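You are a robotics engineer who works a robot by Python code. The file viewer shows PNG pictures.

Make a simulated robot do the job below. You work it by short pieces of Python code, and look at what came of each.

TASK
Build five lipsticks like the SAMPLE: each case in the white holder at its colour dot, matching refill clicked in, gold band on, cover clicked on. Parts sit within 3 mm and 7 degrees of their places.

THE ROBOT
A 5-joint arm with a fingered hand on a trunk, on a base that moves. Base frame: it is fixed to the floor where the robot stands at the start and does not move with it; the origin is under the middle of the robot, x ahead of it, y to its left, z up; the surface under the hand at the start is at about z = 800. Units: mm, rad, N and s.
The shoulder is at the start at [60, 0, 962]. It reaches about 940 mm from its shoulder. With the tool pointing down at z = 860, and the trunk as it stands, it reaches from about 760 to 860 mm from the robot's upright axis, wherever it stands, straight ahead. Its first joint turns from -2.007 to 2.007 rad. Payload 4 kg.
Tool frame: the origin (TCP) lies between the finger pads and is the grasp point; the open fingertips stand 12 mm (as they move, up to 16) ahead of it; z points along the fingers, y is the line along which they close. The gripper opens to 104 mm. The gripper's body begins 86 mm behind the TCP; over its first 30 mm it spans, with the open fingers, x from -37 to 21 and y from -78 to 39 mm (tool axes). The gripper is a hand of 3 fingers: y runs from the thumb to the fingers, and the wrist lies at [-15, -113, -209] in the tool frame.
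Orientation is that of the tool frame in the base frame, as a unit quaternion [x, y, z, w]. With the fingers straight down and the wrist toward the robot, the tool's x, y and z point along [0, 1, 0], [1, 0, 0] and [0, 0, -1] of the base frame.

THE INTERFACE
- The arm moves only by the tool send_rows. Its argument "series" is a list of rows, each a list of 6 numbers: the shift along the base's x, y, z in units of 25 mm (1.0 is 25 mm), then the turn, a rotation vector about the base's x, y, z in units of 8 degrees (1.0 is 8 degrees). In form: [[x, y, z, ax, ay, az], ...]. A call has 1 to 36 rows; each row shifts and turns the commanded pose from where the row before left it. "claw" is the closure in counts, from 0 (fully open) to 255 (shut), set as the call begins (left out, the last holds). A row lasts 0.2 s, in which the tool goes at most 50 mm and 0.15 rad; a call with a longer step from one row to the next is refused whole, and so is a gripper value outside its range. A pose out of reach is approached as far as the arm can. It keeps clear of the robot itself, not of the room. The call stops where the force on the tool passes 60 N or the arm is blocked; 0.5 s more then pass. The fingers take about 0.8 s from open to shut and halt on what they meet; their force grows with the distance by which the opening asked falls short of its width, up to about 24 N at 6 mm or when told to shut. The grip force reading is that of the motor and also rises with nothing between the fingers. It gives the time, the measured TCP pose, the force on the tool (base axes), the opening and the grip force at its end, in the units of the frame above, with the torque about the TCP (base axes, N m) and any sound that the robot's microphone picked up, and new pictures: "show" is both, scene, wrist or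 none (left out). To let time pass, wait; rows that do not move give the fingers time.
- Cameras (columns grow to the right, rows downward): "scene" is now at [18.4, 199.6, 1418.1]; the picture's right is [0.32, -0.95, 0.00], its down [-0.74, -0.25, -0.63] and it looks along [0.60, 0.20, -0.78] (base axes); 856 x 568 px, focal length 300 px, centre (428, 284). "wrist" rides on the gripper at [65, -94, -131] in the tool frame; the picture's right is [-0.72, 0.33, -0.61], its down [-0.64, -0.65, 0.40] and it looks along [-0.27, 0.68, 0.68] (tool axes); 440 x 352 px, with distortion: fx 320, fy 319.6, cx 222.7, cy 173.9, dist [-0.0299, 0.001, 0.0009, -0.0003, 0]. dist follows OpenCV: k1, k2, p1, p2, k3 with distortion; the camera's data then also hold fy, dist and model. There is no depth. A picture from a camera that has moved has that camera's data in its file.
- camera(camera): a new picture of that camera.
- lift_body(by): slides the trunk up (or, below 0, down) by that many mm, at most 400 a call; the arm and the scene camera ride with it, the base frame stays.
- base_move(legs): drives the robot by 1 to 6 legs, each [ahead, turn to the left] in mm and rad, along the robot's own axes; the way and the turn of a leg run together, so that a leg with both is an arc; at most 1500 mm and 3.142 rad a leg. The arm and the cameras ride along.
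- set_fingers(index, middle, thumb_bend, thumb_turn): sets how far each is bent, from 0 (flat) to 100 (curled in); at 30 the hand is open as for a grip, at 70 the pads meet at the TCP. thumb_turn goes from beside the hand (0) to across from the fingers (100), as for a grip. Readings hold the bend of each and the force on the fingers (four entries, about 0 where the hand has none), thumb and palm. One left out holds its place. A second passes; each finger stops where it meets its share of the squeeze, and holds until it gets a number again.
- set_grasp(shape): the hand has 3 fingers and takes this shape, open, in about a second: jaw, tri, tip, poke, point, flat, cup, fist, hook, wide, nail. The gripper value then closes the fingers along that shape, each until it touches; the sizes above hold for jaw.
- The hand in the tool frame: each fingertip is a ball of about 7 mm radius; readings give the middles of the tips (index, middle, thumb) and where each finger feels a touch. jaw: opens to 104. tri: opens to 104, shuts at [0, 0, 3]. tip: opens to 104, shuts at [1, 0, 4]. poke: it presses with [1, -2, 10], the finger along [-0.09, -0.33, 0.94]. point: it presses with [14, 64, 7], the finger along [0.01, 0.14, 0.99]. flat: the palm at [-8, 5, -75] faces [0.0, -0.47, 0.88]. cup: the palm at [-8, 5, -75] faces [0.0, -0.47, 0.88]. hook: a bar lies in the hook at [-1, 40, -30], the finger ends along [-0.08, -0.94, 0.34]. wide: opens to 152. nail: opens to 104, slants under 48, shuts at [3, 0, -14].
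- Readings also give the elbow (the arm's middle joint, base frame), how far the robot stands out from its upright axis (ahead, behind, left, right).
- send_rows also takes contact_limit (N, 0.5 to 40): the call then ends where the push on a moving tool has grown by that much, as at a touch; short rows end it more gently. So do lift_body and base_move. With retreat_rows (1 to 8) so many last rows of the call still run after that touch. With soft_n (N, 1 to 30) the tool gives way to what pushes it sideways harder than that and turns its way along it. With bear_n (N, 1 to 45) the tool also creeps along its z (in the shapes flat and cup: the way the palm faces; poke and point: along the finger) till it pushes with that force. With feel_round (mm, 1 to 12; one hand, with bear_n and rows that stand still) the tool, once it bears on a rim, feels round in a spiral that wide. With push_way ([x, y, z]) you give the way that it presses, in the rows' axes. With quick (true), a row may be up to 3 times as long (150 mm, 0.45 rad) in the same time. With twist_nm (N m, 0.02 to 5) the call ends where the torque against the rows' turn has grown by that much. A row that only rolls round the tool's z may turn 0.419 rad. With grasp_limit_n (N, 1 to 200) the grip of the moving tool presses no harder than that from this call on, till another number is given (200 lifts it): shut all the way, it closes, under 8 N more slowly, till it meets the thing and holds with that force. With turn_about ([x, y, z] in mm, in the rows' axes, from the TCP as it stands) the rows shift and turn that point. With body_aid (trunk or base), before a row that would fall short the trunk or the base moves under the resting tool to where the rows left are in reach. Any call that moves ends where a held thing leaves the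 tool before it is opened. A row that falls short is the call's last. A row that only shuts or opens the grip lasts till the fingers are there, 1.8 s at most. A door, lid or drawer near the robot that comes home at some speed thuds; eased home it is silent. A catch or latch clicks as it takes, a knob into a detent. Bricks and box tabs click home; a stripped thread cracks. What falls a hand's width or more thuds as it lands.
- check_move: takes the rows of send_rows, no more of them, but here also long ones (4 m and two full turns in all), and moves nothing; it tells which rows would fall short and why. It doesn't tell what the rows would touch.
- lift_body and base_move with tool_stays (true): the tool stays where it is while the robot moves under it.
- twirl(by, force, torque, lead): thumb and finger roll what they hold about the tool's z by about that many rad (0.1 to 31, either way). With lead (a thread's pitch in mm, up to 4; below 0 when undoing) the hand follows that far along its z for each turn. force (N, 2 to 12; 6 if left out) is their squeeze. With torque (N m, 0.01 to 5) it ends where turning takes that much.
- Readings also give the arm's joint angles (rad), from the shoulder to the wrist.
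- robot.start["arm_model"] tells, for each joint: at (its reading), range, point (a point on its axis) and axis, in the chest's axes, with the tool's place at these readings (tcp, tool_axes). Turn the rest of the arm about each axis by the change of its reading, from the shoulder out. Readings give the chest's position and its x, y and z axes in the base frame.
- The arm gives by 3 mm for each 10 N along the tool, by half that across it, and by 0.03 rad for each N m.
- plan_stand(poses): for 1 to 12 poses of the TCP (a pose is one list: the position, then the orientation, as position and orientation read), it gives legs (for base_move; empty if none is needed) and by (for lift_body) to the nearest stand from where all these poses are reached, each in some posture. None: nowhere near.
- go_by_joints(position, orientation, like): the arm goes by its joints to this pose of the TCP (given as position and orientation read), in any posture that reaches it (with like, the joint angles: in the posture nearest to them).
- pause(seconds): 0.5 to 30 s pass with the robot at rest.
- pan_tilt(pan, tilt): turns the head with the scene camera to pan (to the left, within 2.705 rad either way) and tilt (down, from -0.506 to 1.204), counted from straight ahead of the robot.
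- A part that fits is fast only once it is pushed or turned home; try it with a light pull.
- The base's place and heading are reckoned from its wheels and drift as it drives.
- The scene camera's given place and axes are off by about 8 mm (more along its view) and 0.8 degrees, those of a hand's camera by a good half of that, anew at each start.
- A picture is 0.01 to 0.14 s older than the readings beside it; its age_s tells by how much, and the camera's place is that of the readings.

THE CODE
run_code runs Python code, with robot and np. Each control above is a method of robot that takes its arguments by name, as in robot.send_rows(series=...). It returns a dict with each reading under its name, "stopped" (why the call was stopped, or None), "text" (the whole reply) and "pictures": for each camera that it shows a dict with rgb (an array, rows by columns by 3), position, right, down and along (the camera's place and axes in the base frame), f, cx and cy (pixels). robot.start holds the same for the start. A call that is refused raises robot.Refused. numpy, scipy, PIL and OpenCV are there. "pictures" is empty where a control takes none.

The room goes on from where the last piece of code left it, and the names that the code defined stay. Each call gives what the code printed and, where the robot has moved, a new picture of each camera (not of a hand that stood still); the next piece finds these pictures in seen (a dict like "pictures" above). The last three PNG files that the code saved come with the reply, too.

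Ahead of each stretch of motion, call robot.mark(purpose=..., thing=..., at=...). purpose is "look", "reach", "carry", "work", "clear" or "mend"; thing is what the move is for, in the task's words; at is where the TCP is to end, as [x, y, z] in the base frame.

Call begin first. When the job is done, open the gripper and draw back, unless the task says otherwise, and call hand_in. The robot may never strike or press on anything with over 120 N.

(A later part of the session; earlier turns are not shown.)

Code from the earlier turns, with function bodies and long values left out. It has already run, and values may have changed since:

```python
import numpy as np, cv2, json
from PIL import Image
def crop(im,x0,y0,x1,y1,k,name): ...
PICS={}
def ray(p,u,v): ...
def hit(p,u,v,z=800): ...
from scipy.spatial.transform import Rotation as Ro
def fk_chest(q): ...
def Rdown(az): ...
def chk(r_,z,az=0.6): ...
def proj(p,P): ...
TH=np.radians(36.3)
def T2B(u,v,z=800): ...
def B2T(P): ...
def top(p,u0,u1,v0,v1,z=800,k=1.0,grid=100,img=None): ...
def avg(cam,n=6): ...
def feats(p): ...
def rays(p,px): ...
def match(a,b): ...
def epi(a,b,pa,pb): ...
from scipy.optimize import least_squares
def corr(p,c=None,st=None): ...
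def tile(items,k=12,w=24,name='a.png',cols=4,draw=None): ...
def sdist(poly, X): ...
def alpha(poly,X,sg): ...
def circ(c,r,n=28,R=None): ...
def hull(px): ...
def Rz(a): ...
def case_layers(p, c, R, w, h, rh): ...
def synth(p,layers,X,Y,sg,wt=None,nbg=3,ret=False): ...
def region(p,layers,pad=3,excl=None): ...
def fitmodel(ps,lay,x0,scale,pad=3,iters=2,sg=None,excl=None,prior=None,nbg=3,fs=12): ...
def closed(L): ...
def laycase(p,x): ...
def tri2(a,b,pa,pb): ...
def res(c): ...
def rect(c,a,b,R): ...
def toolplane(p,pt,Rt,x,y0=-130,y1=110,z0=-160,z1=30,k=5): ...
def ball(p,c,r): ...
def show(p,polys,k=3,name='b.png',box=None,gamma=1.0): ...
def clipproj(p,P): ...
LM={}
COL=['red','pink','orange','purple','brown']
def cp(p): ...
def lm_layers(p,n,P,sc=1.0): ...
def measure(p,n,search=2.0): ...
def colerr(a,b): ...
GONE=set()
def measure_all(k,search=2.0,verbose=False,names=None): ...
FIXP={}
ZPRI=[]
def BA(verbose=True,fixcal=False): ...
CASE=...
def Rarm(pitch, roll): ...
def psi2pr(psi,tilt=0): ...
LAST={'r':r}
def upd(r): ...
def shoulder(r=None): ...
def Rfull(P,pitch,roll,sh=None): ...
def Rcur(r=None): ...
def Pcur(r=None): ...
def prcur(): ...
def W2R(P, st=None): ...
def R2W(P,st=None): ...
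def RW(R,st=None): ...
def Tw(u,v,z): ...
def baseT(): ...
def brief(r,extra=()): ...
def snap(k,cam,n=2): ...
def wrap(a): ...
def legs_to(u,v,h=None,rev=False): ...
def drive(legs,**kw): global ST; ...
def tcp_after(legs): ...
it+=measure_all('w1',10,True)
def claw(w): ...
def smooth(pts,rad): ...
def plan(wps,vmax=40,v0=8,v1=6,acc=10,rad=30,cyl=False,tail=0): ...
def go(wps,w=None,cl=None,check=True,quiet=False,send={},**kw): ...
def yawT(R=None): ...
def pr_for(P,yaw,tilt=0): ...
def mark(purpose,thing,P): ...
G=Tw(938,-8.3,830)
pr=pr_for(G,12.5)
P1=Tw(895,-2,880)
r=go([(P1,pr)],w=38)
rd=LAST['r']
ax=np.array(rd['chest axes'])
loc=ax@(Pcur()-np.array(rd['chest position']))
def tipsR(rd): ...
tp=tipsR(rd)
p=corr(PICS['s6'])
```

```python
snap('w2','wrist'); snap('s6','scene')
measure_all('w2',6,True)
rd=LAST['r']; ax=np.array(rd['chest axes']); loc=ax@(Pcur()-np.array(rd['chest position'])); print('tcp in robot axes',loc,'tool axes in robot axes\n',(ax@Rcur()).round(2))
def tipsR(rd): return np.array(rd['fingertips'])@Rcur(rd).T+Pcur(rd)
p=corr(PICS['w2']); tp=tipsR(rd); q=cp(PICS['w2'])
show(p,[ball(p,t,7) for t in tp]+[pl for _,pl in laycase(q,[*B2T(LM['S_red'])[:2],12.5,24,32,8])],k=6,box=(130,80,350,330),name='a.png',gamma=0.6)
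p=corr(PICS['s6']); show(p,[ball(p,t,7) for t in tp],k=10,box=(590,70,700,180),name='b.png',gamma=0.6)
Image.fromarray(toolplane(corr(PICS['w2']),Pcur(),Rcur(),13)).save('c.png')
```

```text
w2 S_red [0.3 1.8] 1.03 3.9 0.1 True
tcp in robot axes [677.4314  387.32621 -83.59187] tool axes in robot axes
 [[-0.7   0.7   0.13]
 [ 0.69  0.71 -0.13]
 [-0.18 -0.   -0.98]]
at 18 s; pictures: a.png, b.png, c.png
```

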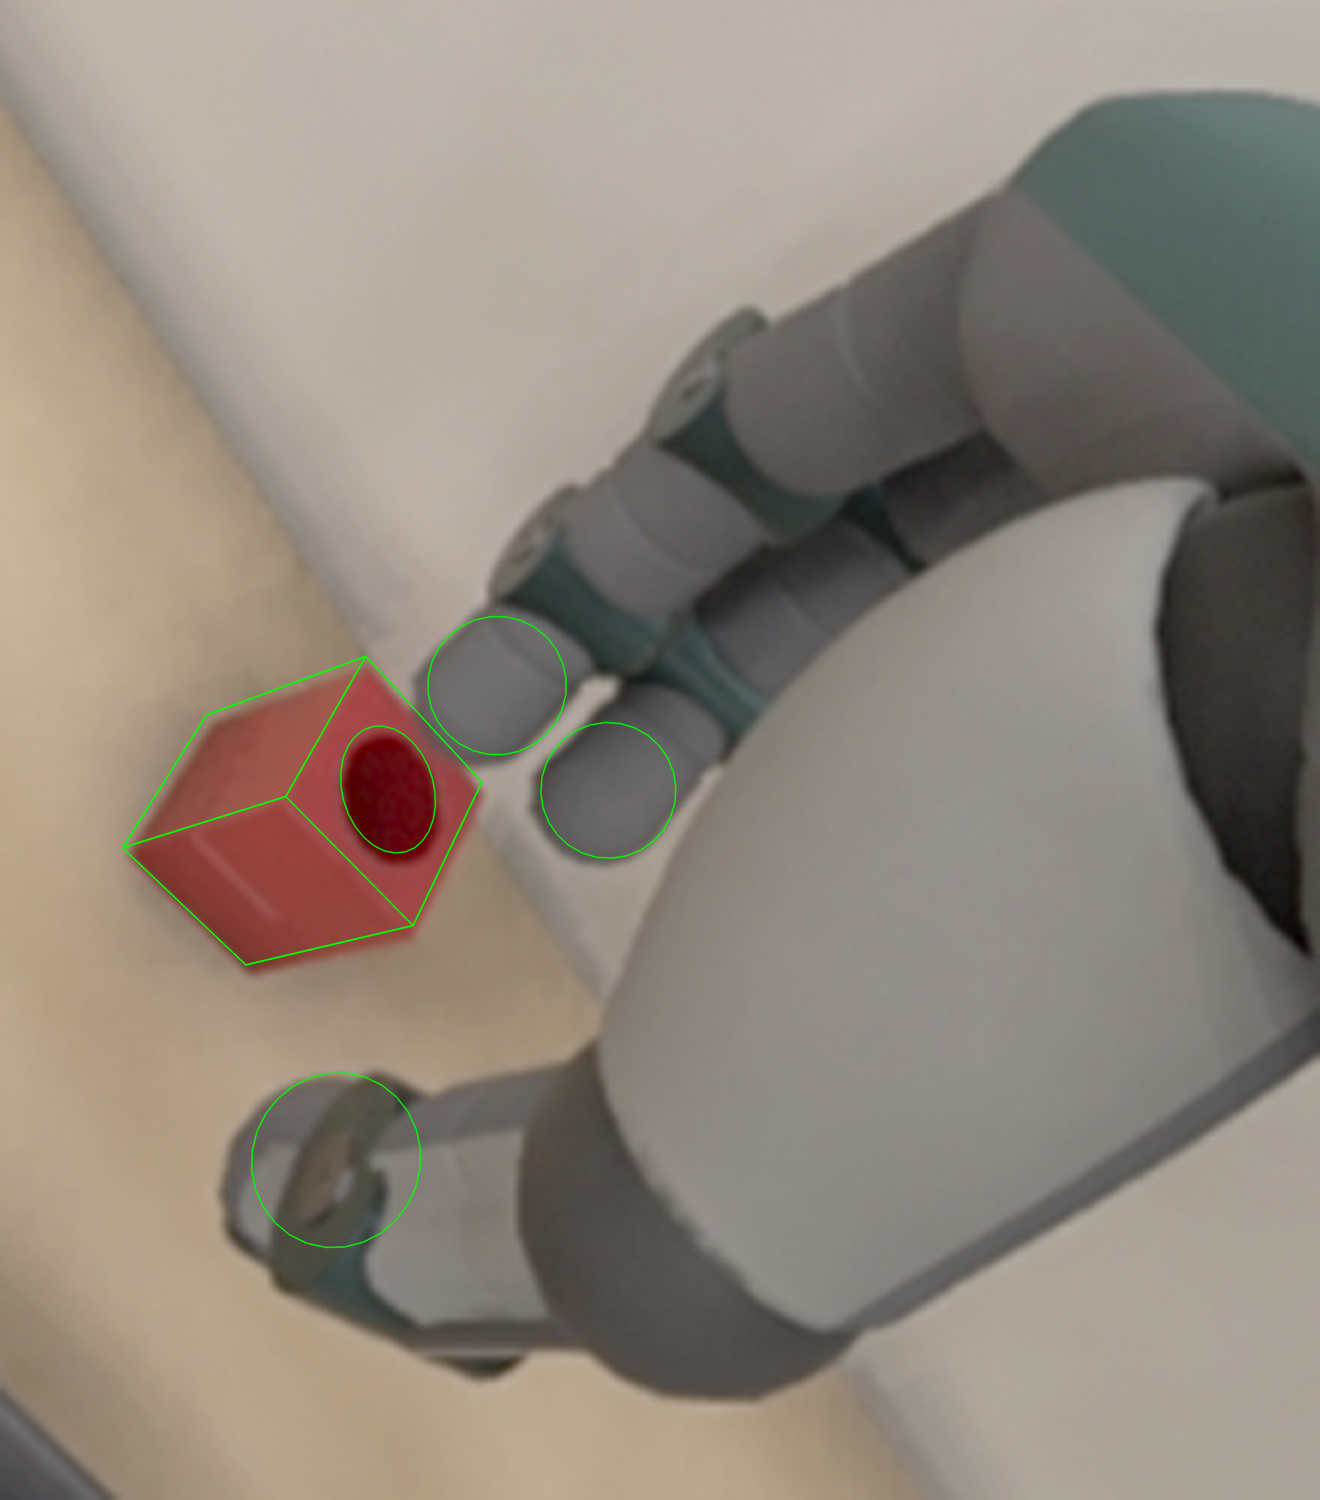

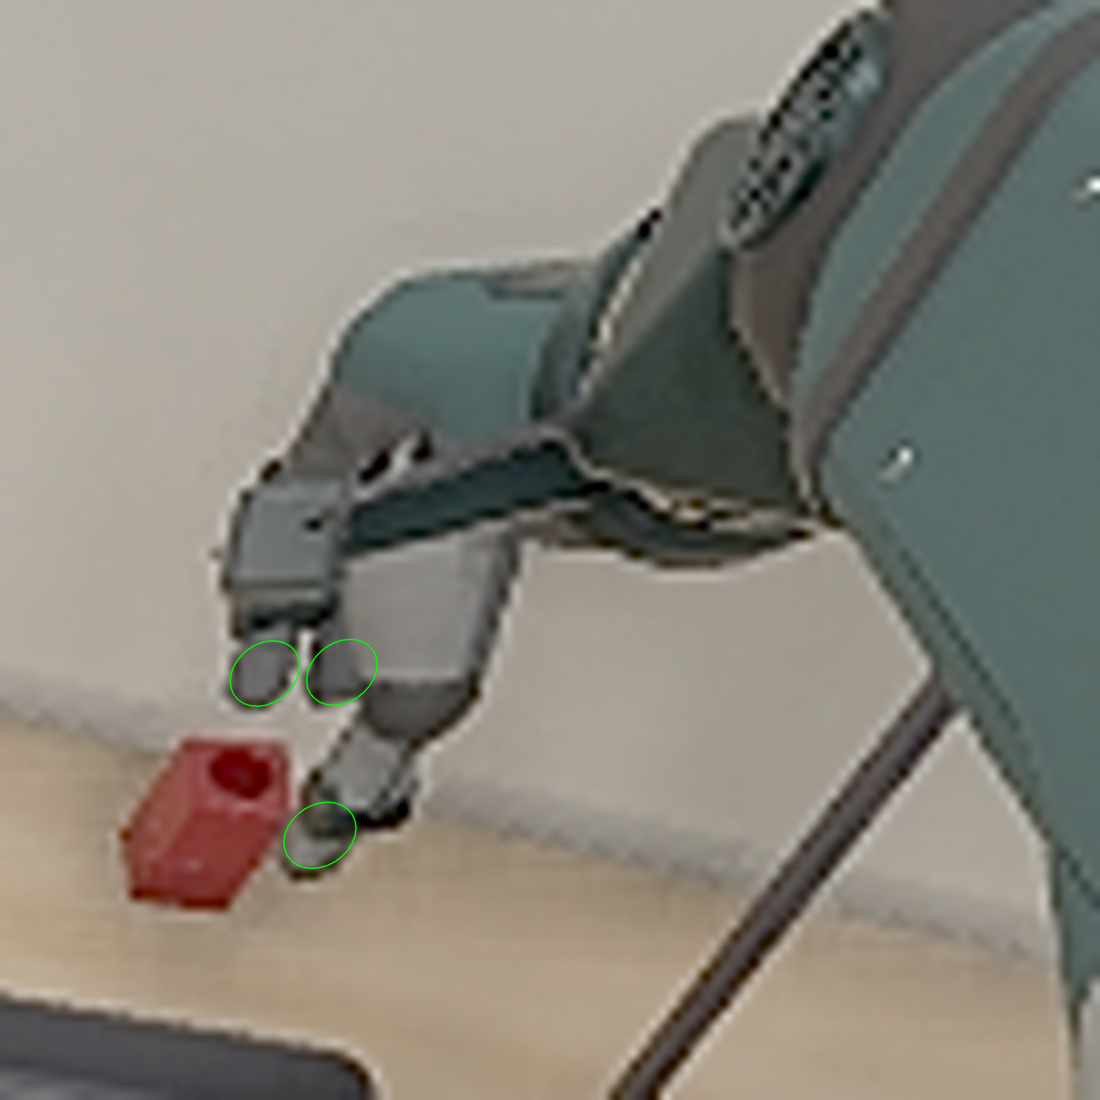

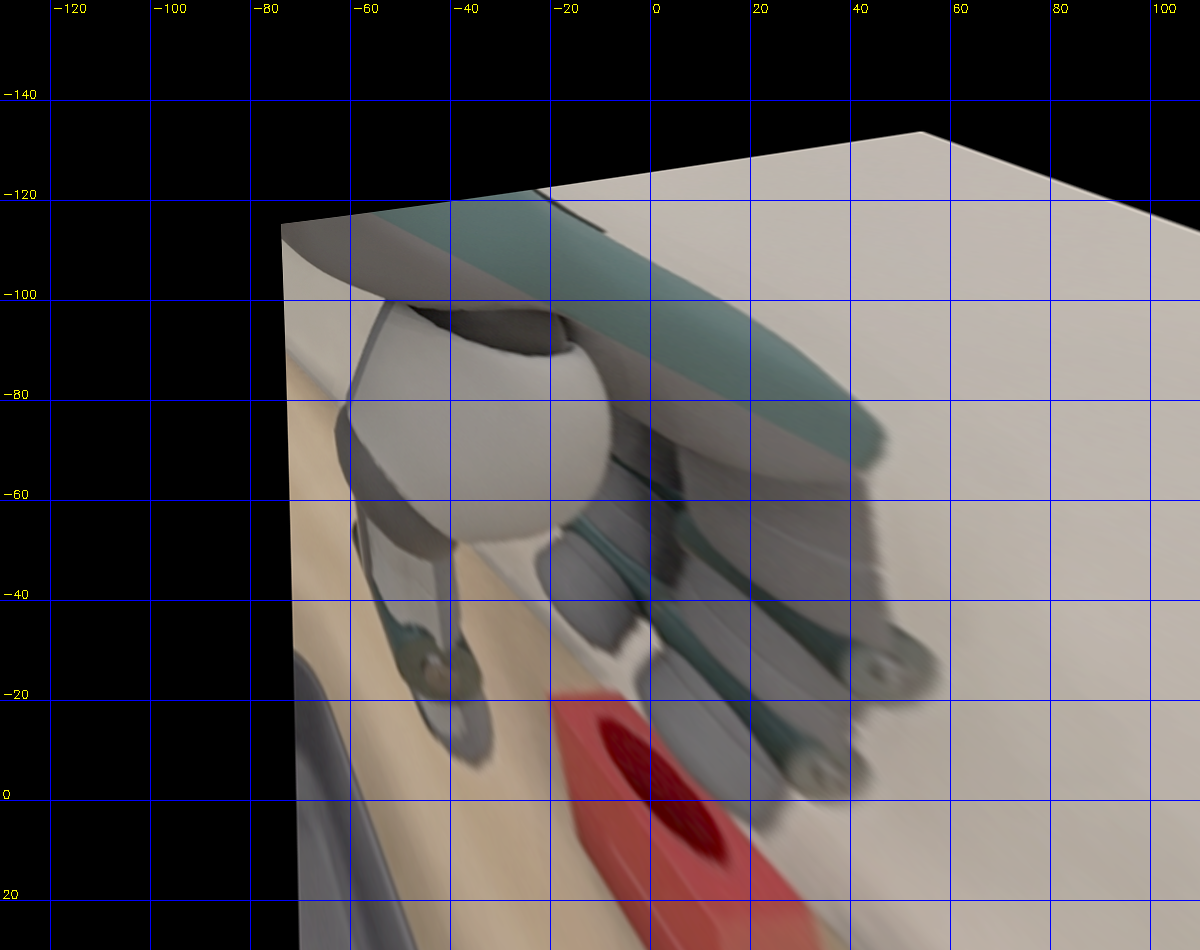

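```python
def fit_circle_edge(p,c0,r0,ang0,ang1):
    g=p['rgb'].astype(np.float32).mean(2); pts=[]
    for a in np.radians(np.linspace(ang0,ang1,25)):
        rr=np.arange(r0-4,r0+4,0.1); x=(c0[0]+rr*np.cos(a)).astype(np.float32); y=(c0[1]+rr*np.sin(a)).astype(np.float32)
        v=cv2.remap(g,x[None],y[None],cv2.INTER_CUBIC)[0]; d=np.abs(np.gradient(np.convolve(v,np.ones(7)/7,'same')))[6:-6]
        i=d.argmax()+6; pts.append((x[i],y[i]))
    pts=np.array(pts,float)
    o=least_squares(lambda x:np.r_[np.hypot(*(pts-x[:2]).T)-x[2]],[*c0,r0],loss='soft_l1',f_scale=0.2); return o.x
for k,rd in [('w1',PICS['w1']['rd']),('w2',PICS['w2']['rd'])]:
    p=corr(PICS[k]); tp=tipsR(rd)
    for i in (0,1):
        b=ball(p,tp[i],7); c=b.mean(0); r0=np.hypot(*(b-c).T).mean()
        f=fit_circle_edge(p,c,r0,40,230); print(k,i,c.round(1),round(r0,1),f.round(1))
        FIXP[k,i]=(tp[i],f[:2],1.5)
FIXP.pop(('w0','idx')); FIXP.pop(('w0','mid'))
p=corr(PICS['s6']); tp=tipsR(PICS['s6']['rd'])
FIXP['s6',0]=(tp[0],np.array([590+263/10-0.45,70+672/10-0.45]),0.4)
FIXP['s6',1]=(tp[1],np.array([590+342/10-0.45,70+667/10-0.45]),0.5)
for k in [('s0','th'),('s4','th')]: FIXP.pop(k)
measure_all('s6',2)
BA()
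p=cp(PICS['w2'])
x,e=fitmodel([p],laycase,[938,-8.3,12.5,24,32,8],np.array([1,1,3,1,1,.5]),iters=3,pad=2.5); print(x.round(2),e, B2T(LM['S_red']))
def Aof(S,P,psi):
    R,A=Rfull(T2B(float(P[0]),float(P[1])),*psi2pr(np.radians(psi)),sh=T2B(float(S[0]),float(S[1]))); return np.degrees(A-TH)+psi
from scipy.optimize import brentq
def psi_for(S,P,yaw): return brentq(lambda ps:Aof(S,P,ps)-yaw,-45,45)
HT={n:B2T(LM['H_'+n]) for n in COL}
YH=np.degrees(np.arctan2(HT['brown'][0]-HT['red'][0],HT['red'][1]-HT['brown'][1])); print('holder yaw',YH)
for vs in [180,200,220,240]:
    S=(100,vs); ps=psi_for(S,HT['brown'],YH); print(vs,'psi brown',round(ps,1),'brown pick yaw',round(Aof(S,CASE['brown'],ps),1),'psi purple',round(psi_for(S,HT['purple'],YH),1))
for vs in [400,420,440,460]:
    S=(100,vs); print(vs,'psi red',round(psi_for(S,HT['red'],YH),1),'psi purple',round(psi_for(S,CASE['purple'],-12.6),1))
```

```text
w1 0 [227.7 159.3] 10.4 [227.9 160.7  10.5]
w1 1 [245.2 175. ] 10.2 [244.8 177.   10.2]
w2 0 [212.3 193.8] 11.6 [210.1 195.8  11.6]
w2 1 [230.9 211.2] 11.3 [229.6 212.6  11.3]
scene [-0.12  0.76 -8.82  0.92 -0.26 -0.32] sd [0.06 0.17 0.19 0.01 0.01 0.01]
wrist [ 4.3  -0.22 -4.52 -0.65  0.72  0.05] sd [0.57 0.73 1.26 0.13 0.1  0.11]
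stand 1 [ 0.43  2.12 -0.13] [0.19 0.14 0.02]
{'s0': (21, 0.1), 's1': (25, 0.13), 's2': (5, 0.24), 's3': (22, 0.12), 's4': (28, 0.09), 's5': (25, 0.08), 's6': (26, 0.06), 'w0': (2, 0.17), 'w1': (2, 0.44), 'w2': (1, 0.22)}
z pans 812.0 z holder 822.87
[938.08  -8.88  11.91  24.66  31.65   8.28] 8.21641417802334 [937.95842763  -8.59271196 831.87502834]
holder yaw 0.4125217527947526
180 psi brown 2.4 brown pick yaw 57.0 psi purple -4.9
200 psi brown 5.1 brown pick yaw 58.9 psi purple -2.3
220 psi brown 7.7 brown pick yaw 60.8 psi purple 0.4
240 psi brown 10.2 brown pick yaw 62.6 psi purple 3.0
400 psi red 2.0 psi purple -3.2
420 psi red 4.6 psi purple -1.3
440 psi red 7.2 psi purple 0.6
460 psi red 9.8 psi purple 2.5
at 18 s; pictures: none, as the robot has not moved
```

```python
PR=psi2pr(np.radians(4.2))
def tcp_for(Cw,off,pr):
    """TCP (reckoned) so that tool-frame point off lies at world point Cw"""
    C=W2R(Cw); P=C.copy()
    for i in range(4): P=C-Rfull(P,*pr)[0]@np.array(off,float)
    return P
Gs=tcp_for(T2B(938.,-8.7,825.5),[-2.5,40.5,3.8],PR); print(B2T(R2W(Gs)),yawT(Rfull(Gs,*PR)[0]))
P1=Gs+Tw(0,0,0)*0+T2B(-4.,0.,22.)
mark('reach','red case',Gs)
r=go([(P1,PR)])
r=upd(robot.set_fingers(index=26,middle=26)); brief(r,['fingertips','finger forces','stands out','bend'])
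print(B2T(R2W(tipsR(r))).round(1))
```

```text
[897.4237216   -7.6319815  829.15581286] 2.3154560377333873
t 19.1 stop None T [895.7  -7.2 852.4] F [-0.7, -0.2, -0.2] w 36.4 g 0.0
   > joints allow a turn about the tool's z of: [0.0, 0.0]
   rows 5 pos err [1.6 1.7 1.2] pr [ 0.17 -5.31] yaw 2.33
t 20.4 stop None T [895.4  -7.1 852.4] F [0.3, -0.2, 0.2] w 69.6 g 0.0 fingertips: [[6.0, 57.8, 1.5], [-10.7, 65.5, 3.0], [0.5, -27.5, 2.8]] finger forces: [0.0, 0.0, 0.0, 0.1, 0.0, 0.0] stands out: [755.0, 286.0, 434.0, 326.0] bend: [32.0, 26.0, 51.0, 100.0]
   > mean force: [-0.08, 0.04, -0.06]
[[952.9   1.3 850.5]
 [961.3 -15.1 850. ]
 [867.9  -7.9 849.6]]
at 20 s; pictures: scene, wrist
```

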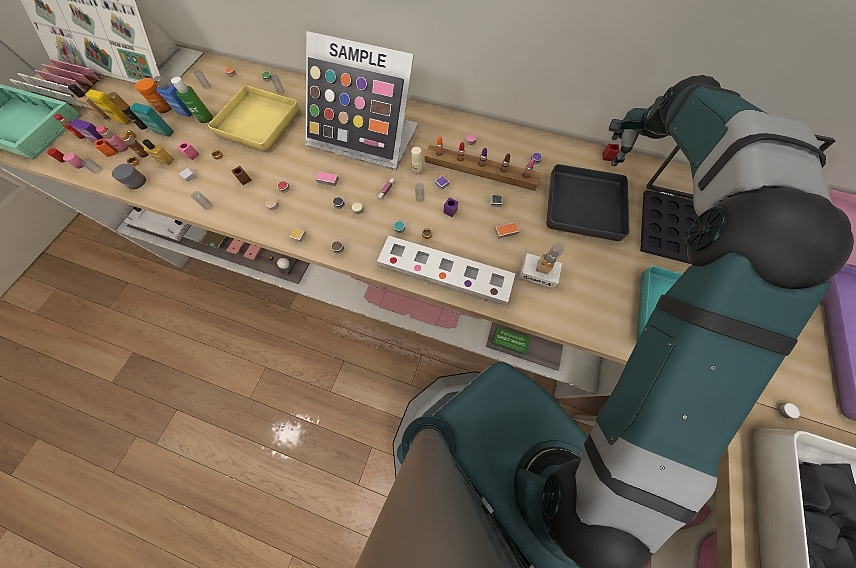

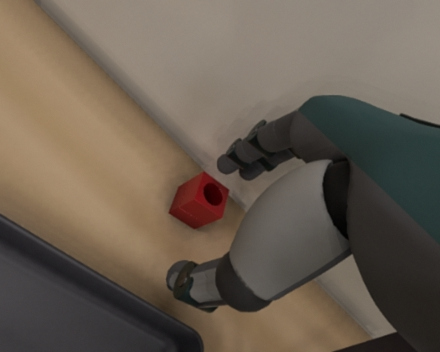

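```python
print(r['text'])
r=upd(robot.pause(seconds=0.5)); brief(r,['fingertips','finger forces','stands out','bend'])
snap('w3','wrist'); snap('s7','scene')
p=corr(PICS['w3']); tp=tipsR(r); q=cp(PICS['w3'])
show(p,[ball(p,t,7) for t in tp]+[pl for _,pl in laycase(q,[938,-8.7,12,24,32,8])],k=6,box=(130,80,350,330),name='a.png',gamma=0.6)
```

```text
clock: 20.4
position: [724.4, 523.8, 852.4]
orientation: [0.431, 0.902, -0.013, 0.026]
ft_force: [0.3, -0.2, 0.2]
mean force: [-0.08, 0.04, -0.06]
moment: [0.0, 0.01, 0.0]
gripper_width: 69.6
finger_force: 0.0
shape: fingers
bend: [32.0, 26.0, 51.0, 100.0]
finger forces: [0.0, 0.0, 0.0, 0.1, 0.0, 0.0]
fingertips: [[6.0, 57.8, 1.5], [-10.7, 65.5, 3.0], [0.5, -27.5, 2.8]]
joint angles: [-0.539, 0.826, 0.0, 1.138, 0.0, 0.531, -0.094]
elbow: [355.4, 253.0, 1160.9]
trunk travel left (down, up): [-475.0, 515.0]
robot x, y, heading: [66.8, 94.8, 0.07]
stands out: [755.0, 286.0, 434.0, 326.0]
chest position: [70.6, 96.2, 962.3]
chest axes: [[0.9979, 0.0648, -0.0001], [-0.0648, 0.9979, -0.0002], [0.0, 0.0002, 1.0]]
head pan, tilt: [0.899, 1.199]
t 20.9 stop None T [895.4  -7.1 852.5] F [-0.1, -1.2, 0.0] w 74.3 g 0.1 fingertips: [[7.3, 63.3, 1.0], [-10.7, 65.5, 3.0], [0.4, -26.6, 2.6]] finger forces: [0.0, 0.0, 0.0, 0.1, 0.0, 0.1] stands out: [755.0, 286.0, 437.0, 326.0] bend: [27.0, 26.0, 55.0, 100.0]
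   > mean force: [0.2, 0.18, 0.22]
at 21 s; pictures: scene, wrist, a.png
```

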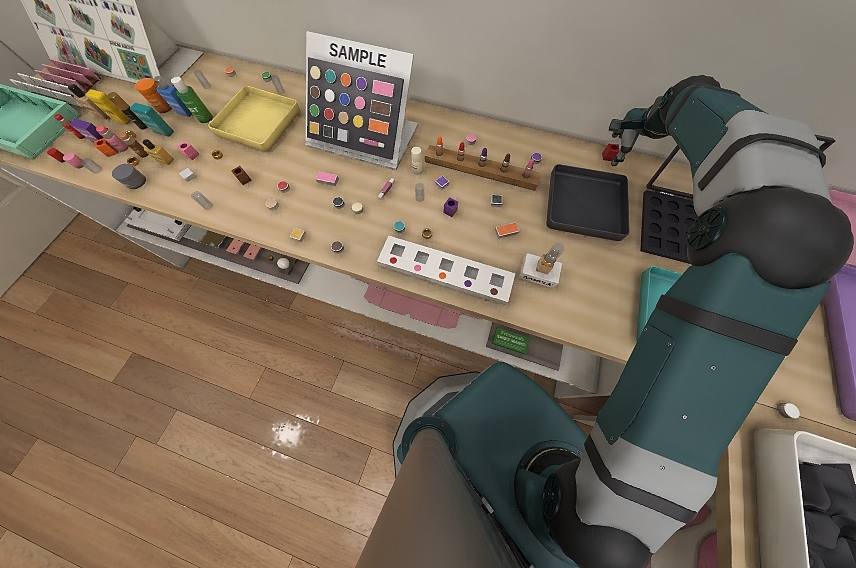

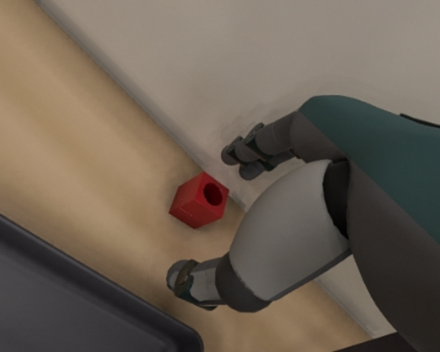

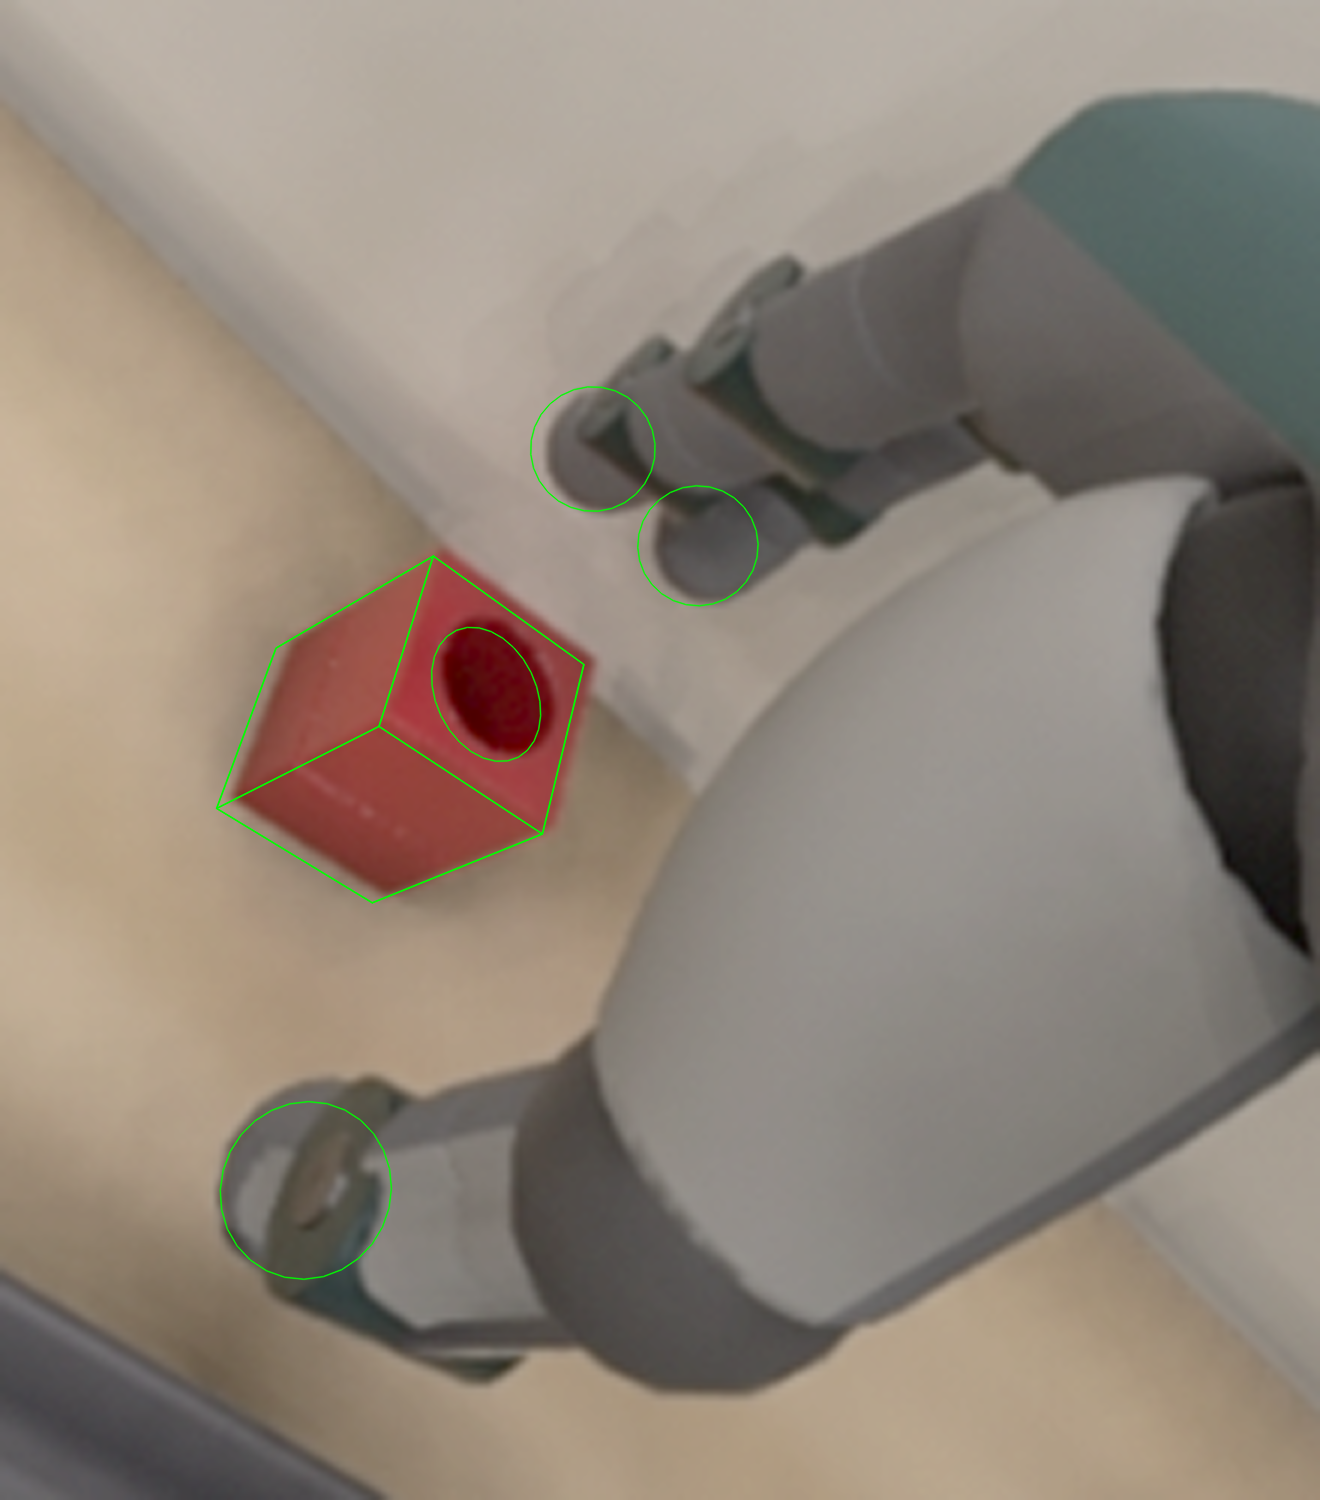

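```python
G=Tw(896.8,-8.2,828.5)
mark('reach','red case',G)
r=go([(G,PR)],send=dict(contact_limit=3),v0=6,v1=4,vmax=8)
print(r['fingertips'],r['finger forces'])
if r['stopped'] is None and max(r['finger forces'])<0.6:
    snap('w4','wrist',1); Image.fromarray(cv2.resize(PICS['w4']['rgb'],None,fx=2,fy=2,interpolation=cv2.INTER_CUBIC)).save('a.png')
    mark('work','red case',G)
    r=upd(robot.set_fingers(index=55,middle=55)); brief(r,['fingertips','finger forces','bend'])
```

```text
t 22.4 stop None T [895.3  -5.5 828.3] F [0.7, -0.1, 0.2] w 74.0 g 0.0
   > joints allow a turn about the tool's z of: [0.0, 0.0]
   rows 4 pos err [-2.8  1.3 -0.2] pr [ 0.07 -5.36] yaw 2.48
[[6.4, 61.7, 1.0], [-10.7, 65.5, 3.0], [0.4, -26.6, 2.6]] [0.0, 0.0, 0.0, 0.0, 0.1, 0.0]
t 23.7 stop None T [895.4  -5.6 828.3] F [0.8, 0.2, -0.5] w 40.8 g 0.1 fingertips: [[5.7, 29.2, 5.2], [-10.8, 27.2, 3.8], [1.1, -26.3, 2.8]] finger forces: [0.1, 0.1, 0.0, 0.0, 0.0, 0.1] bend: [53.0, 55.0, 55.0, 100.0]
   > mean force: [0.01, 0.0, -0.06]
at 24 s; pictures: scene, wrist, a.png
```

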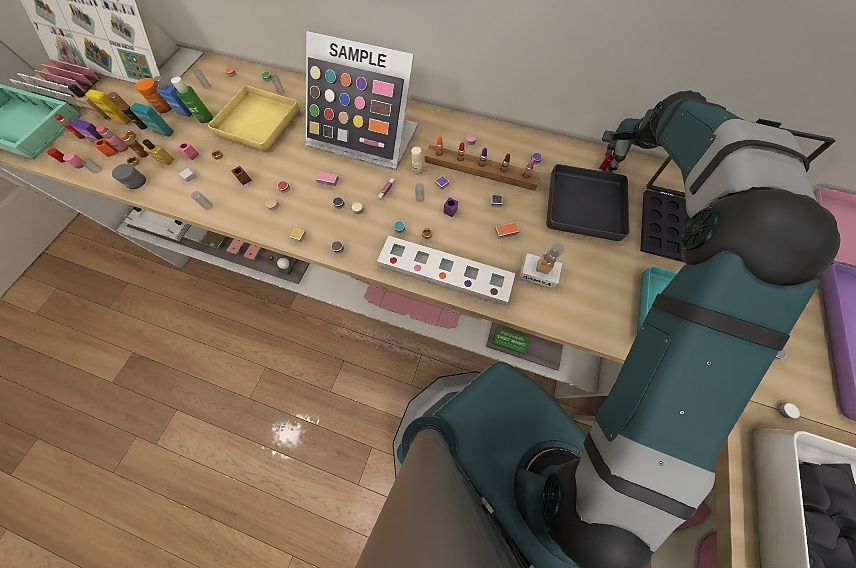

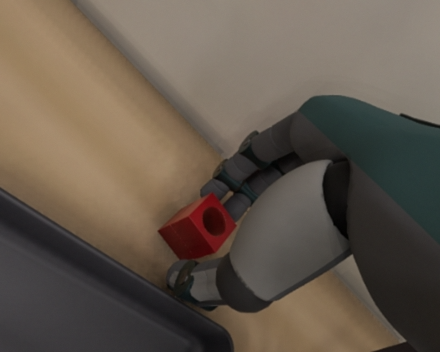

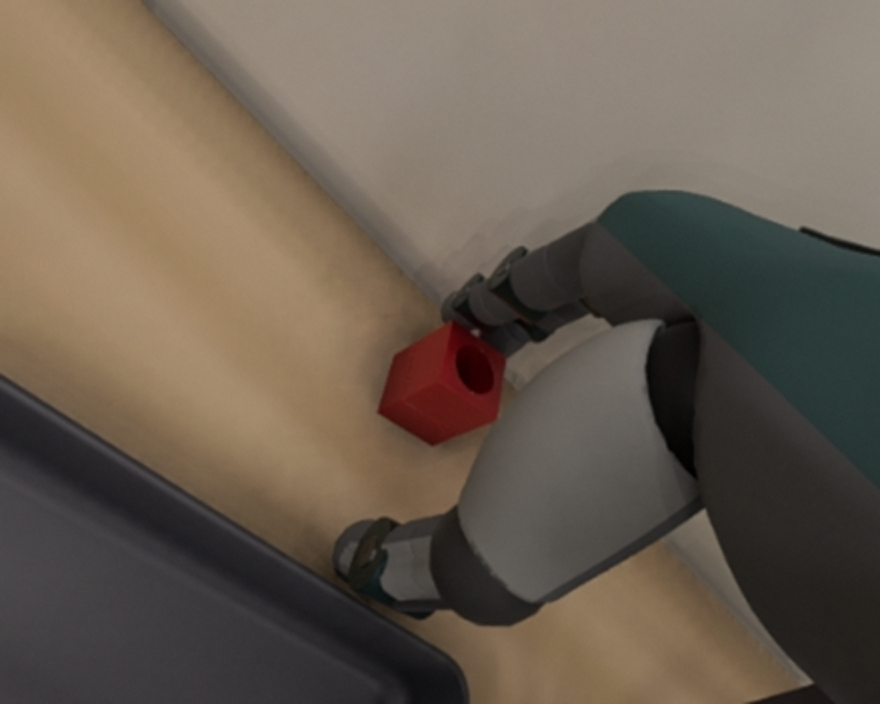

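```python
GONE.add('S_red')
snap('w5','wrist'); p=cp(PICS['w5'])
x,e=fitmodel([p],laycase,[903,-8,4,24.3,31.8,8.2],np.array([1,1,3,1,1,.5]),iters=3,pad=2.5,prior=lambda x:(x[3:]-[24.3,31.8,8.2])*200); print(x.round(2),e)
show(p,[pl for _,pl in laycase(p,x)],k=6,box=(130,150,300,320),name='a.png',gamma=0.6)
print('in tool',((W2R(T2B(x[0],x[1],825.))-Pcur())@Rcur()).round(1),yawT())
```

```text
[903.35  -6.38 -12.29  24.82  30.95   8.11] 8.960471713324281
in tool [-0.9  7.9  3.4] 2.484243124152266
at 24 s; pictures: a.png
```

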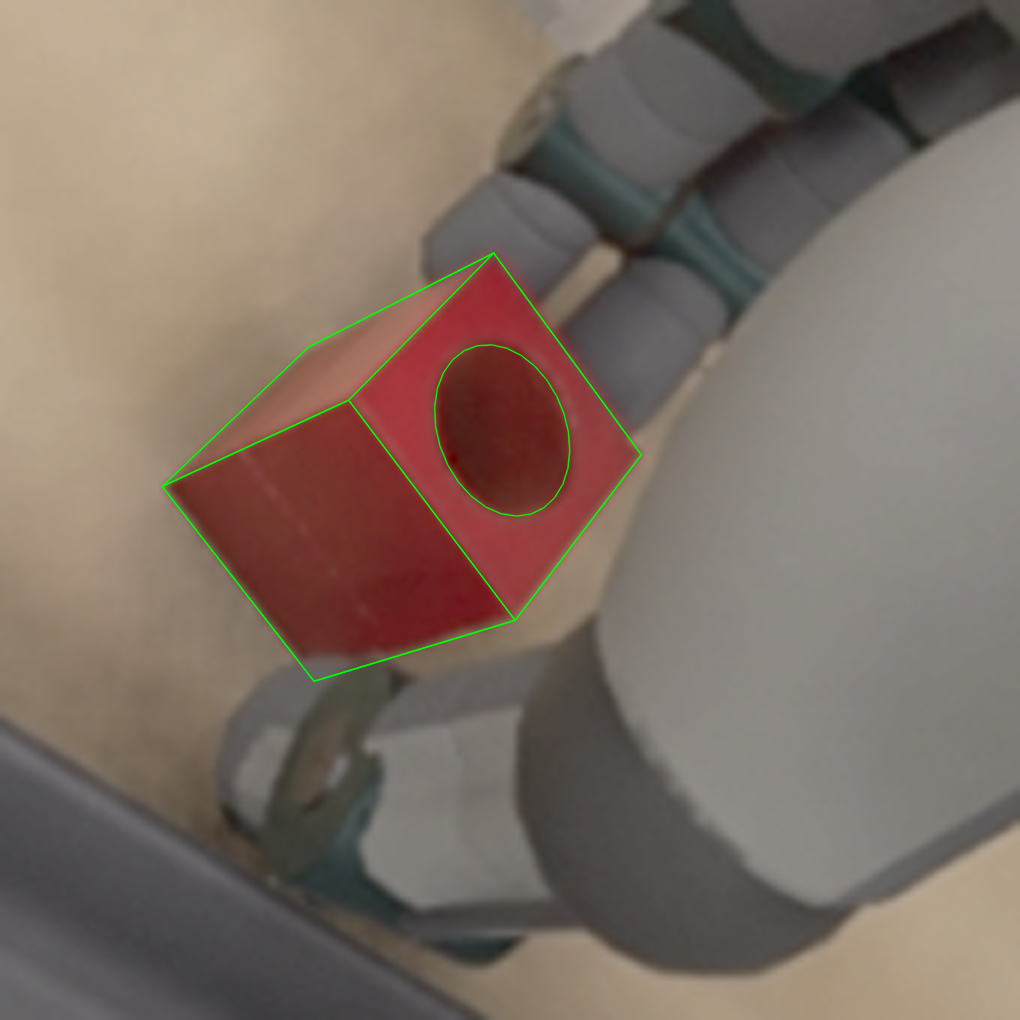

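```python
Z6=[0.]*6
mark('reach','red case',Pcur())
r=upd(robot.send_rows(series=[Z6],claw=255,grasp_limit_n=12)); print(r['text'])
def layheld(p,x):
    # x: centre of case top in tool frame (3), rotation vec (deg) about world axes relative to upright at tool yaw
    rd=p['rd']; Rt=RW(Rcur(rd),p['st']); Pt=R2W(Pcur(rd),p['st'])
    y=Rt[:,1]; R=Rz(np.arctan2(y[1],y[0]))@Ro.from_rotvec(np.radians(x[3:6])).as_matrix()
    return case_layers(p,Pt+Rt@x[:3]-R[:,2]*CH,R,CW,CH,8.1)
CW,CH=24.4,31.6
snap('w6','wrist'); p=cp(PICS['w6'])
x,e=fitmodel([p],laycase,[896,-7,0,24.3,31.8,8.2],np.array([1,1,3,1,1,.5]),iters=3,pad=2.5,prior=lambda x:(x[3:]-[24.3,31.8,8.2])*200); print(x.round(2),e)
show(p,[pl for _,pl in laycase(p,x)],k=6,box=(130,150,300,320),name='a.png',gamma=0.6)
print('in tool',((W2R(T2B(x[0],x[1],825.))-Pcur())@Rcur()).round(1),yawT())
```

```text
clock: 25.2
position: [723.5, 525.0, 828.3]
orientation: [0.431, 0.902, -0.013, 0.026]
ft_force: [-0.9, 0.1, 0.0]
mean force: [0.02, 0.16, 0.27]
moment: [0.0, -0.02, -0.02]
gripper_width: 18.3
finger_force: 12.4
shape: jaw
bend: [63.0, 64.0, 62.0, 100.0]
finger forces: [8.6, 3.6, 0.1, 0.0, 12.2, 0.0]
fingertips: [[5.8, 14.8, 4.0], [-11.1, 15.6, 4.4], [-0.9, -19.8, 3.2]]
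touch: [[6.2, 10.7, 3.8], [-11.2, 9.5, 3.7], [-2.2, -15.1, 2.9]]
joint angles: [-0.539, 0.853, 0.0, 1.161, 0.0, 0.482, -0.094]
elbow: [360.8, 257.8, 1154.2]
joints allow a turn about the tool's z of: [0.0, 0.0]
trunk travel left (down, up): [-475.0, 515.0]
robot x, y, heading: [66.8, 94.8, 0.07]
stands out: [735.0, 286.0, 429.0, 326.0]
chest position: [70.6, 96.2, 962.3]
chest axes: [[0.9979, 0.0648, -0.0001], [-0.0648, 0.9979, -0.0002], [0.0, 0.0002, 1.0]]
head pan, tilt: [0.899, 1.199]
[ 8.9339e+02 -7.0800e+00 -4.3000e-01  2.3780e+01  3.2040e+01  8.2100e+00] 15.06674877399521
in tool [-1.2 -2.1  3.4] 2.484243124152266
at 25 s; pictures: scene, wrist, a.png
```

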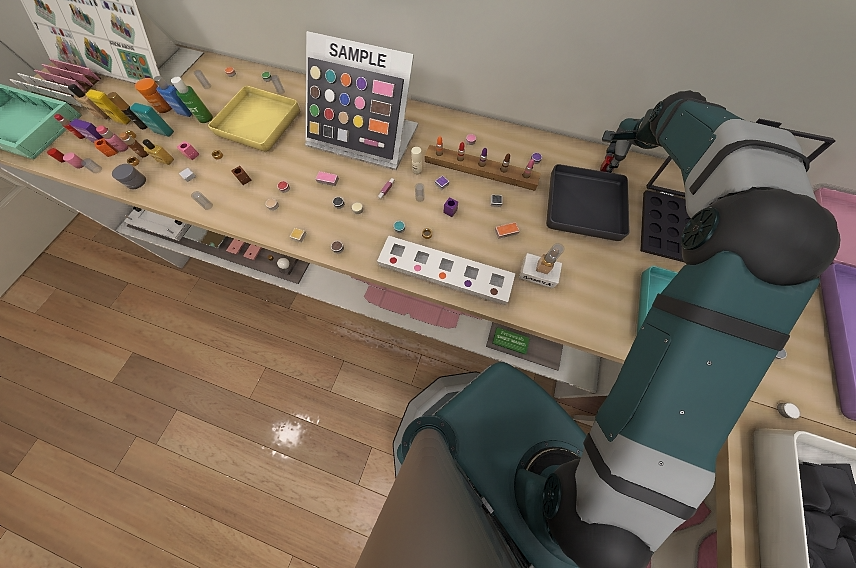

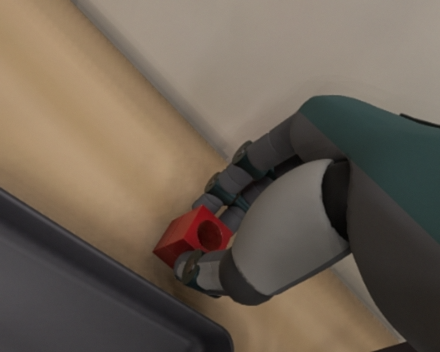

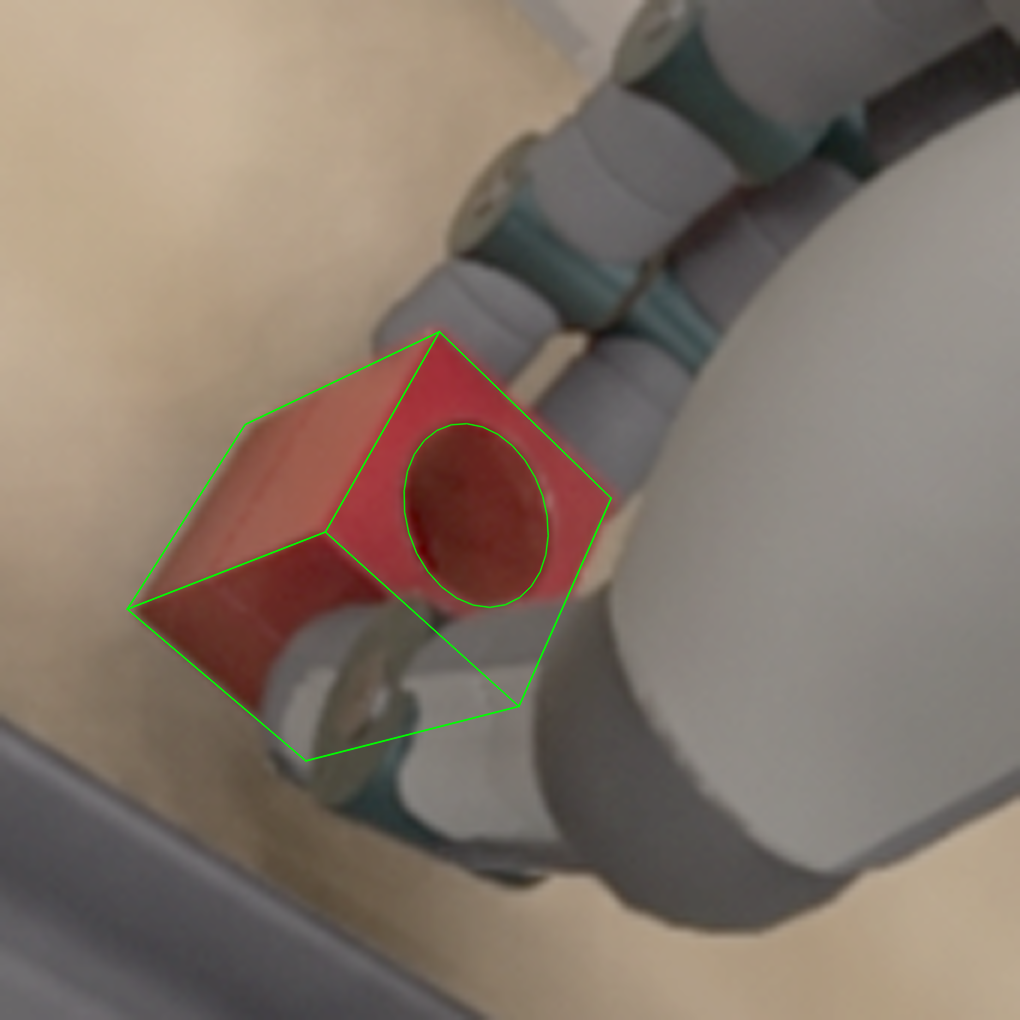

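```python
def polar(rad,az_rel,z):
    r=LAST['r']; ax=np.array(r['chest axes']); h=np.arctan2(ax[0,1],ax[0,0])+np.radians(az_rel); sh=shoulder()
    return np.array([sh[0]+rad*np.cos(h),sh[1]+rad*np.sin(h),z])
PRH=prcur().copy()
P2=polar(395,88,950)
mark('carry','red case',P2)
r=go([(Pcur()+[0,0,90],PRH),(P2,PRH)],rad=45,cyl=True,vmax=44)
print(r['fingertips'],r['touch'],r['finger forces'],r['stands out'],r['joint angles'])
```

```text
t 30.2 stop None T [392.8 327.9 953. ] F [0.2, 0.2, -0.3] w 16.7 g 11.5
   > touch: [[6.6, 9.7, 4.0], [-11.4, 9.9, 4.2], [-0.7, -14.8, 3.2]]
   > joints allow a turn about the tool's z of: [0.0, 0.0]
   rows 21 pos err [ 2.5 -0.1  3. ] pr [ 0.01 -5.41] yaw 57.58
[[6.4, 15.1, 5.2], [-12.0, 15.3, 3.8], [-0.9, -19.8, 3.2]] [[6.6, 9.7, 4.0], [-11.4, 9.9, 4.2], [-0.7, -14.8, 3.2]] [8.2, 3.7, 0.0, 0.1, 12.0, 0.0] [286.0, 286.0, 448.0, 326.0] [-1.503, -0.25, 0.0, 2.325, 0.0, 0.417, -0.091]
at 30 s; pictures: scene, wrist
```

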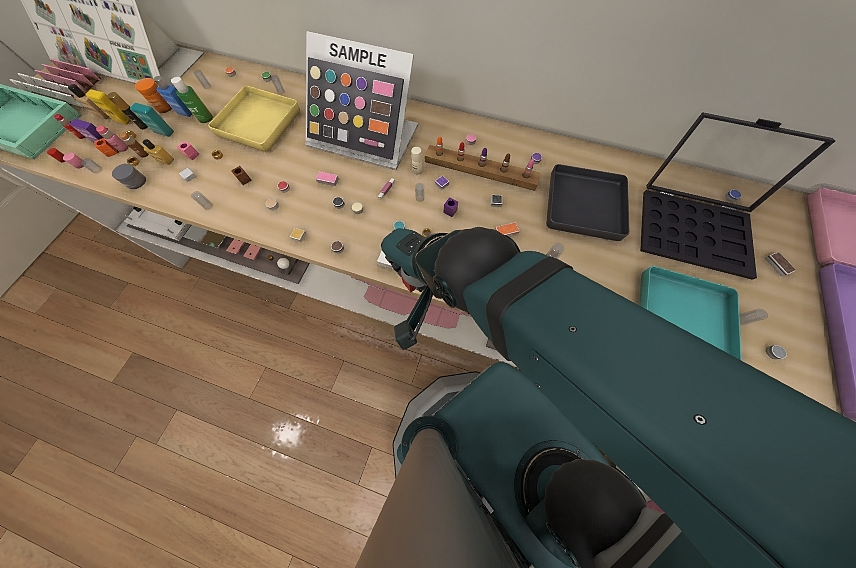

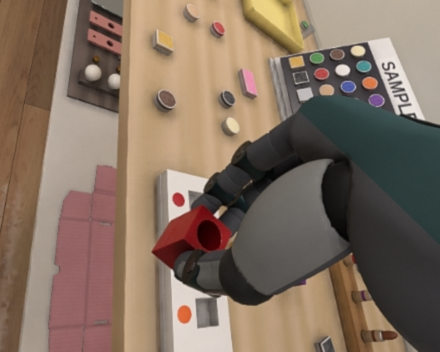

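```python
snap('w7','wrist',3); snap('s8','scene')
def handmask(p,extra=None,dil=3):
    m=np.zeros(p['rgb'].shape[:2],np.uint8); q=corr(p); rd=p['rd']; tp=tipsR(rd)
    cv2.fillPoly(m,[np.array([[298,110],[312,95],[345,96],[440,118],[440,352],[412,352],[375,300],[352,255],[270,302],[248,305],[222,285],[218,258],[235,225],[250,195],[275,172],[292,150]],np.int32)],1)
    c=[proj(q,t) for t in tp]
    for i,base in [(0,(300,130)),(1,(310,160))]:
        cv2.line(m,tuple(np.round(c[i]).astype(int)),base,1,30); 
    cv2.line(m,tuple(np.round((c[0]+[300,110])/2-[8,10]).astype(int)),(300,125),1,24)
    cv2.line(m,tuple(np.round(c[2]).astype(int)),(245,280),1,42)
    if extra is not None: cv2.fillPoly(m,[np.round(extra).astype(np.int32)],1)
    return cv2.dilate(m,np.ones((2*dil+1,2*dil+1),np.uint8))>0
def thumbmask(p):
    q=corr(p); c=proj(q,tipsR(p['rd'])[2]); m=np.zeros(p['rgb'].shape[:2],np.uint8)
    d=c-TH0
    pl=np.array([[172,266],[175,256],[183,249],[200,247],[206,251],[222,248],[228,245],[236,222],[270,240],[260,310],[205,296],[180,286],[173,278]],float)
    pl[[0,1,2,3,4,10,11,12]]+=d; pl[[5,6]]+=d*0.6
    cv2.fillPoly(m,[np.round(pl).astype(np.int32)],1); return cv2.dilate(m,np.ones((3,3),np.uint8))>0
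TH0=proj(corr(PICS['w7']),tipsR(PICS['w7']['rd'])[2]); print(TH0)
def measure_w(k,search=4,verbose=False,extra=None):
    p=cp(PICS[k]); hm=handmask(PICS[k],extra); names=[]
    for n in LM:
        if n in GONE or (LM[n]-p['position'])@p['along']<60: continue
        pl=lm_layers(p,n,LM[n])[-1][1]
        if pl.min()<2 or pl[:,0].max()>437 or pl[:,1].max()>349: continue
        ii=np.round(pl).astype(int)
        if not hm[ii[:,1],ii[:,0]].any(): names.append(n)
    return measure_all(k,search,verbose,names) if names else []
HELD=np.array([[152,250],[172,220],[203,204],[234,233],[218,266],[180,276]])
it=measure_w('w7',4,True,HELD)
for k in ['w3']: measure_all(k,4,True,names=[]) if False else None
BA()
def fitheld(k,x0=(-1.2,-2.3,-3.3,0,0,0),name='a.png'):
    p=cp(PICS[k]); ex=thumbmask(PICS[k])
    rd=p['rd']; tch=np.array(rd['touch']); yc=(tch[:2,1].mean()+tch[2,1])/2
    x,e=fitmodel([p],layheld,x0,np.array([.5,.5,.5,1,1,1]),iters=3,pad=2.0,excl=[ex],prior=lambda x:np.array([(x[2]-x0[2])*60,x[3]*10,x[4]*10]))
    if name: show(p,[pl for _,pl in layheld(p,x)],k=6,box=(130,170,280,310),name=name,gamma=0.6)
    print('held',x.round(2),round(e,1),'touch centre y',round(yc,2),'touch yaw',np.degrees(np.arctan2(tch[1,1]-tch[0,1],tch[0,0]-tch[1,0])).round(1)); return x
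xh=fitheld('w7')
tile(it,k=4,w=20,cols=6,name='b.png')
```

```text
[192.34576146 266.02615157]
w7 P_cream [1.7 1.6] 1.01 6.8 0.01 True
w7 P_brown [1.9 1.8] 1.05 10.0 0.01 True
w7 P_black [1.5 1.9] 1.04 10.5 0.02 True
w7 P_red [1.2 2.5] 1.02 10.5 0.02 True
w7 P_green [-0.   2.7] 0.88 9.1 0.1 True
w7 D_red [2.1 1.3] 1.01 7.1 0.05 True
w7 D_orange [2.4 0.8] 1.01 5.8 0.04 True
scene [-0.18  0.59 -9.2   0.91 -0.28 -0.34] sd [0.06 0.18 0.19 0.01 0.01 0.01]
wrist [ 3.12  2.9  -4.62  0.03  0.67  0.14] sd [0.53 0.55 0.6  0.08 0.08 0.09]
stand 1 [ 0.1   1.83 -0.15] [0.18 0.12 0.02]
{'s0': (21, 0.09), 's1': (25, 0.13), 's2': (5, 0.25), 's3': (22, 0.13), 's4': (28, 0.11), 's5': (25, 0.1), 's6': (26, 0.07), 'w0': (2, 0.58), 'w1': (2, 1.34), 'w2': (1, 0.02), 'w7': (7, 0.48)}
z pans 814.23 z holder 824.78
held [ 1.02 -3.56 -1.4  -0.76  0.64 -2.12] 17.9 touch centre y -2.5 touch yaw 0.6
at 30 s; pictures: a.png, b.png
```

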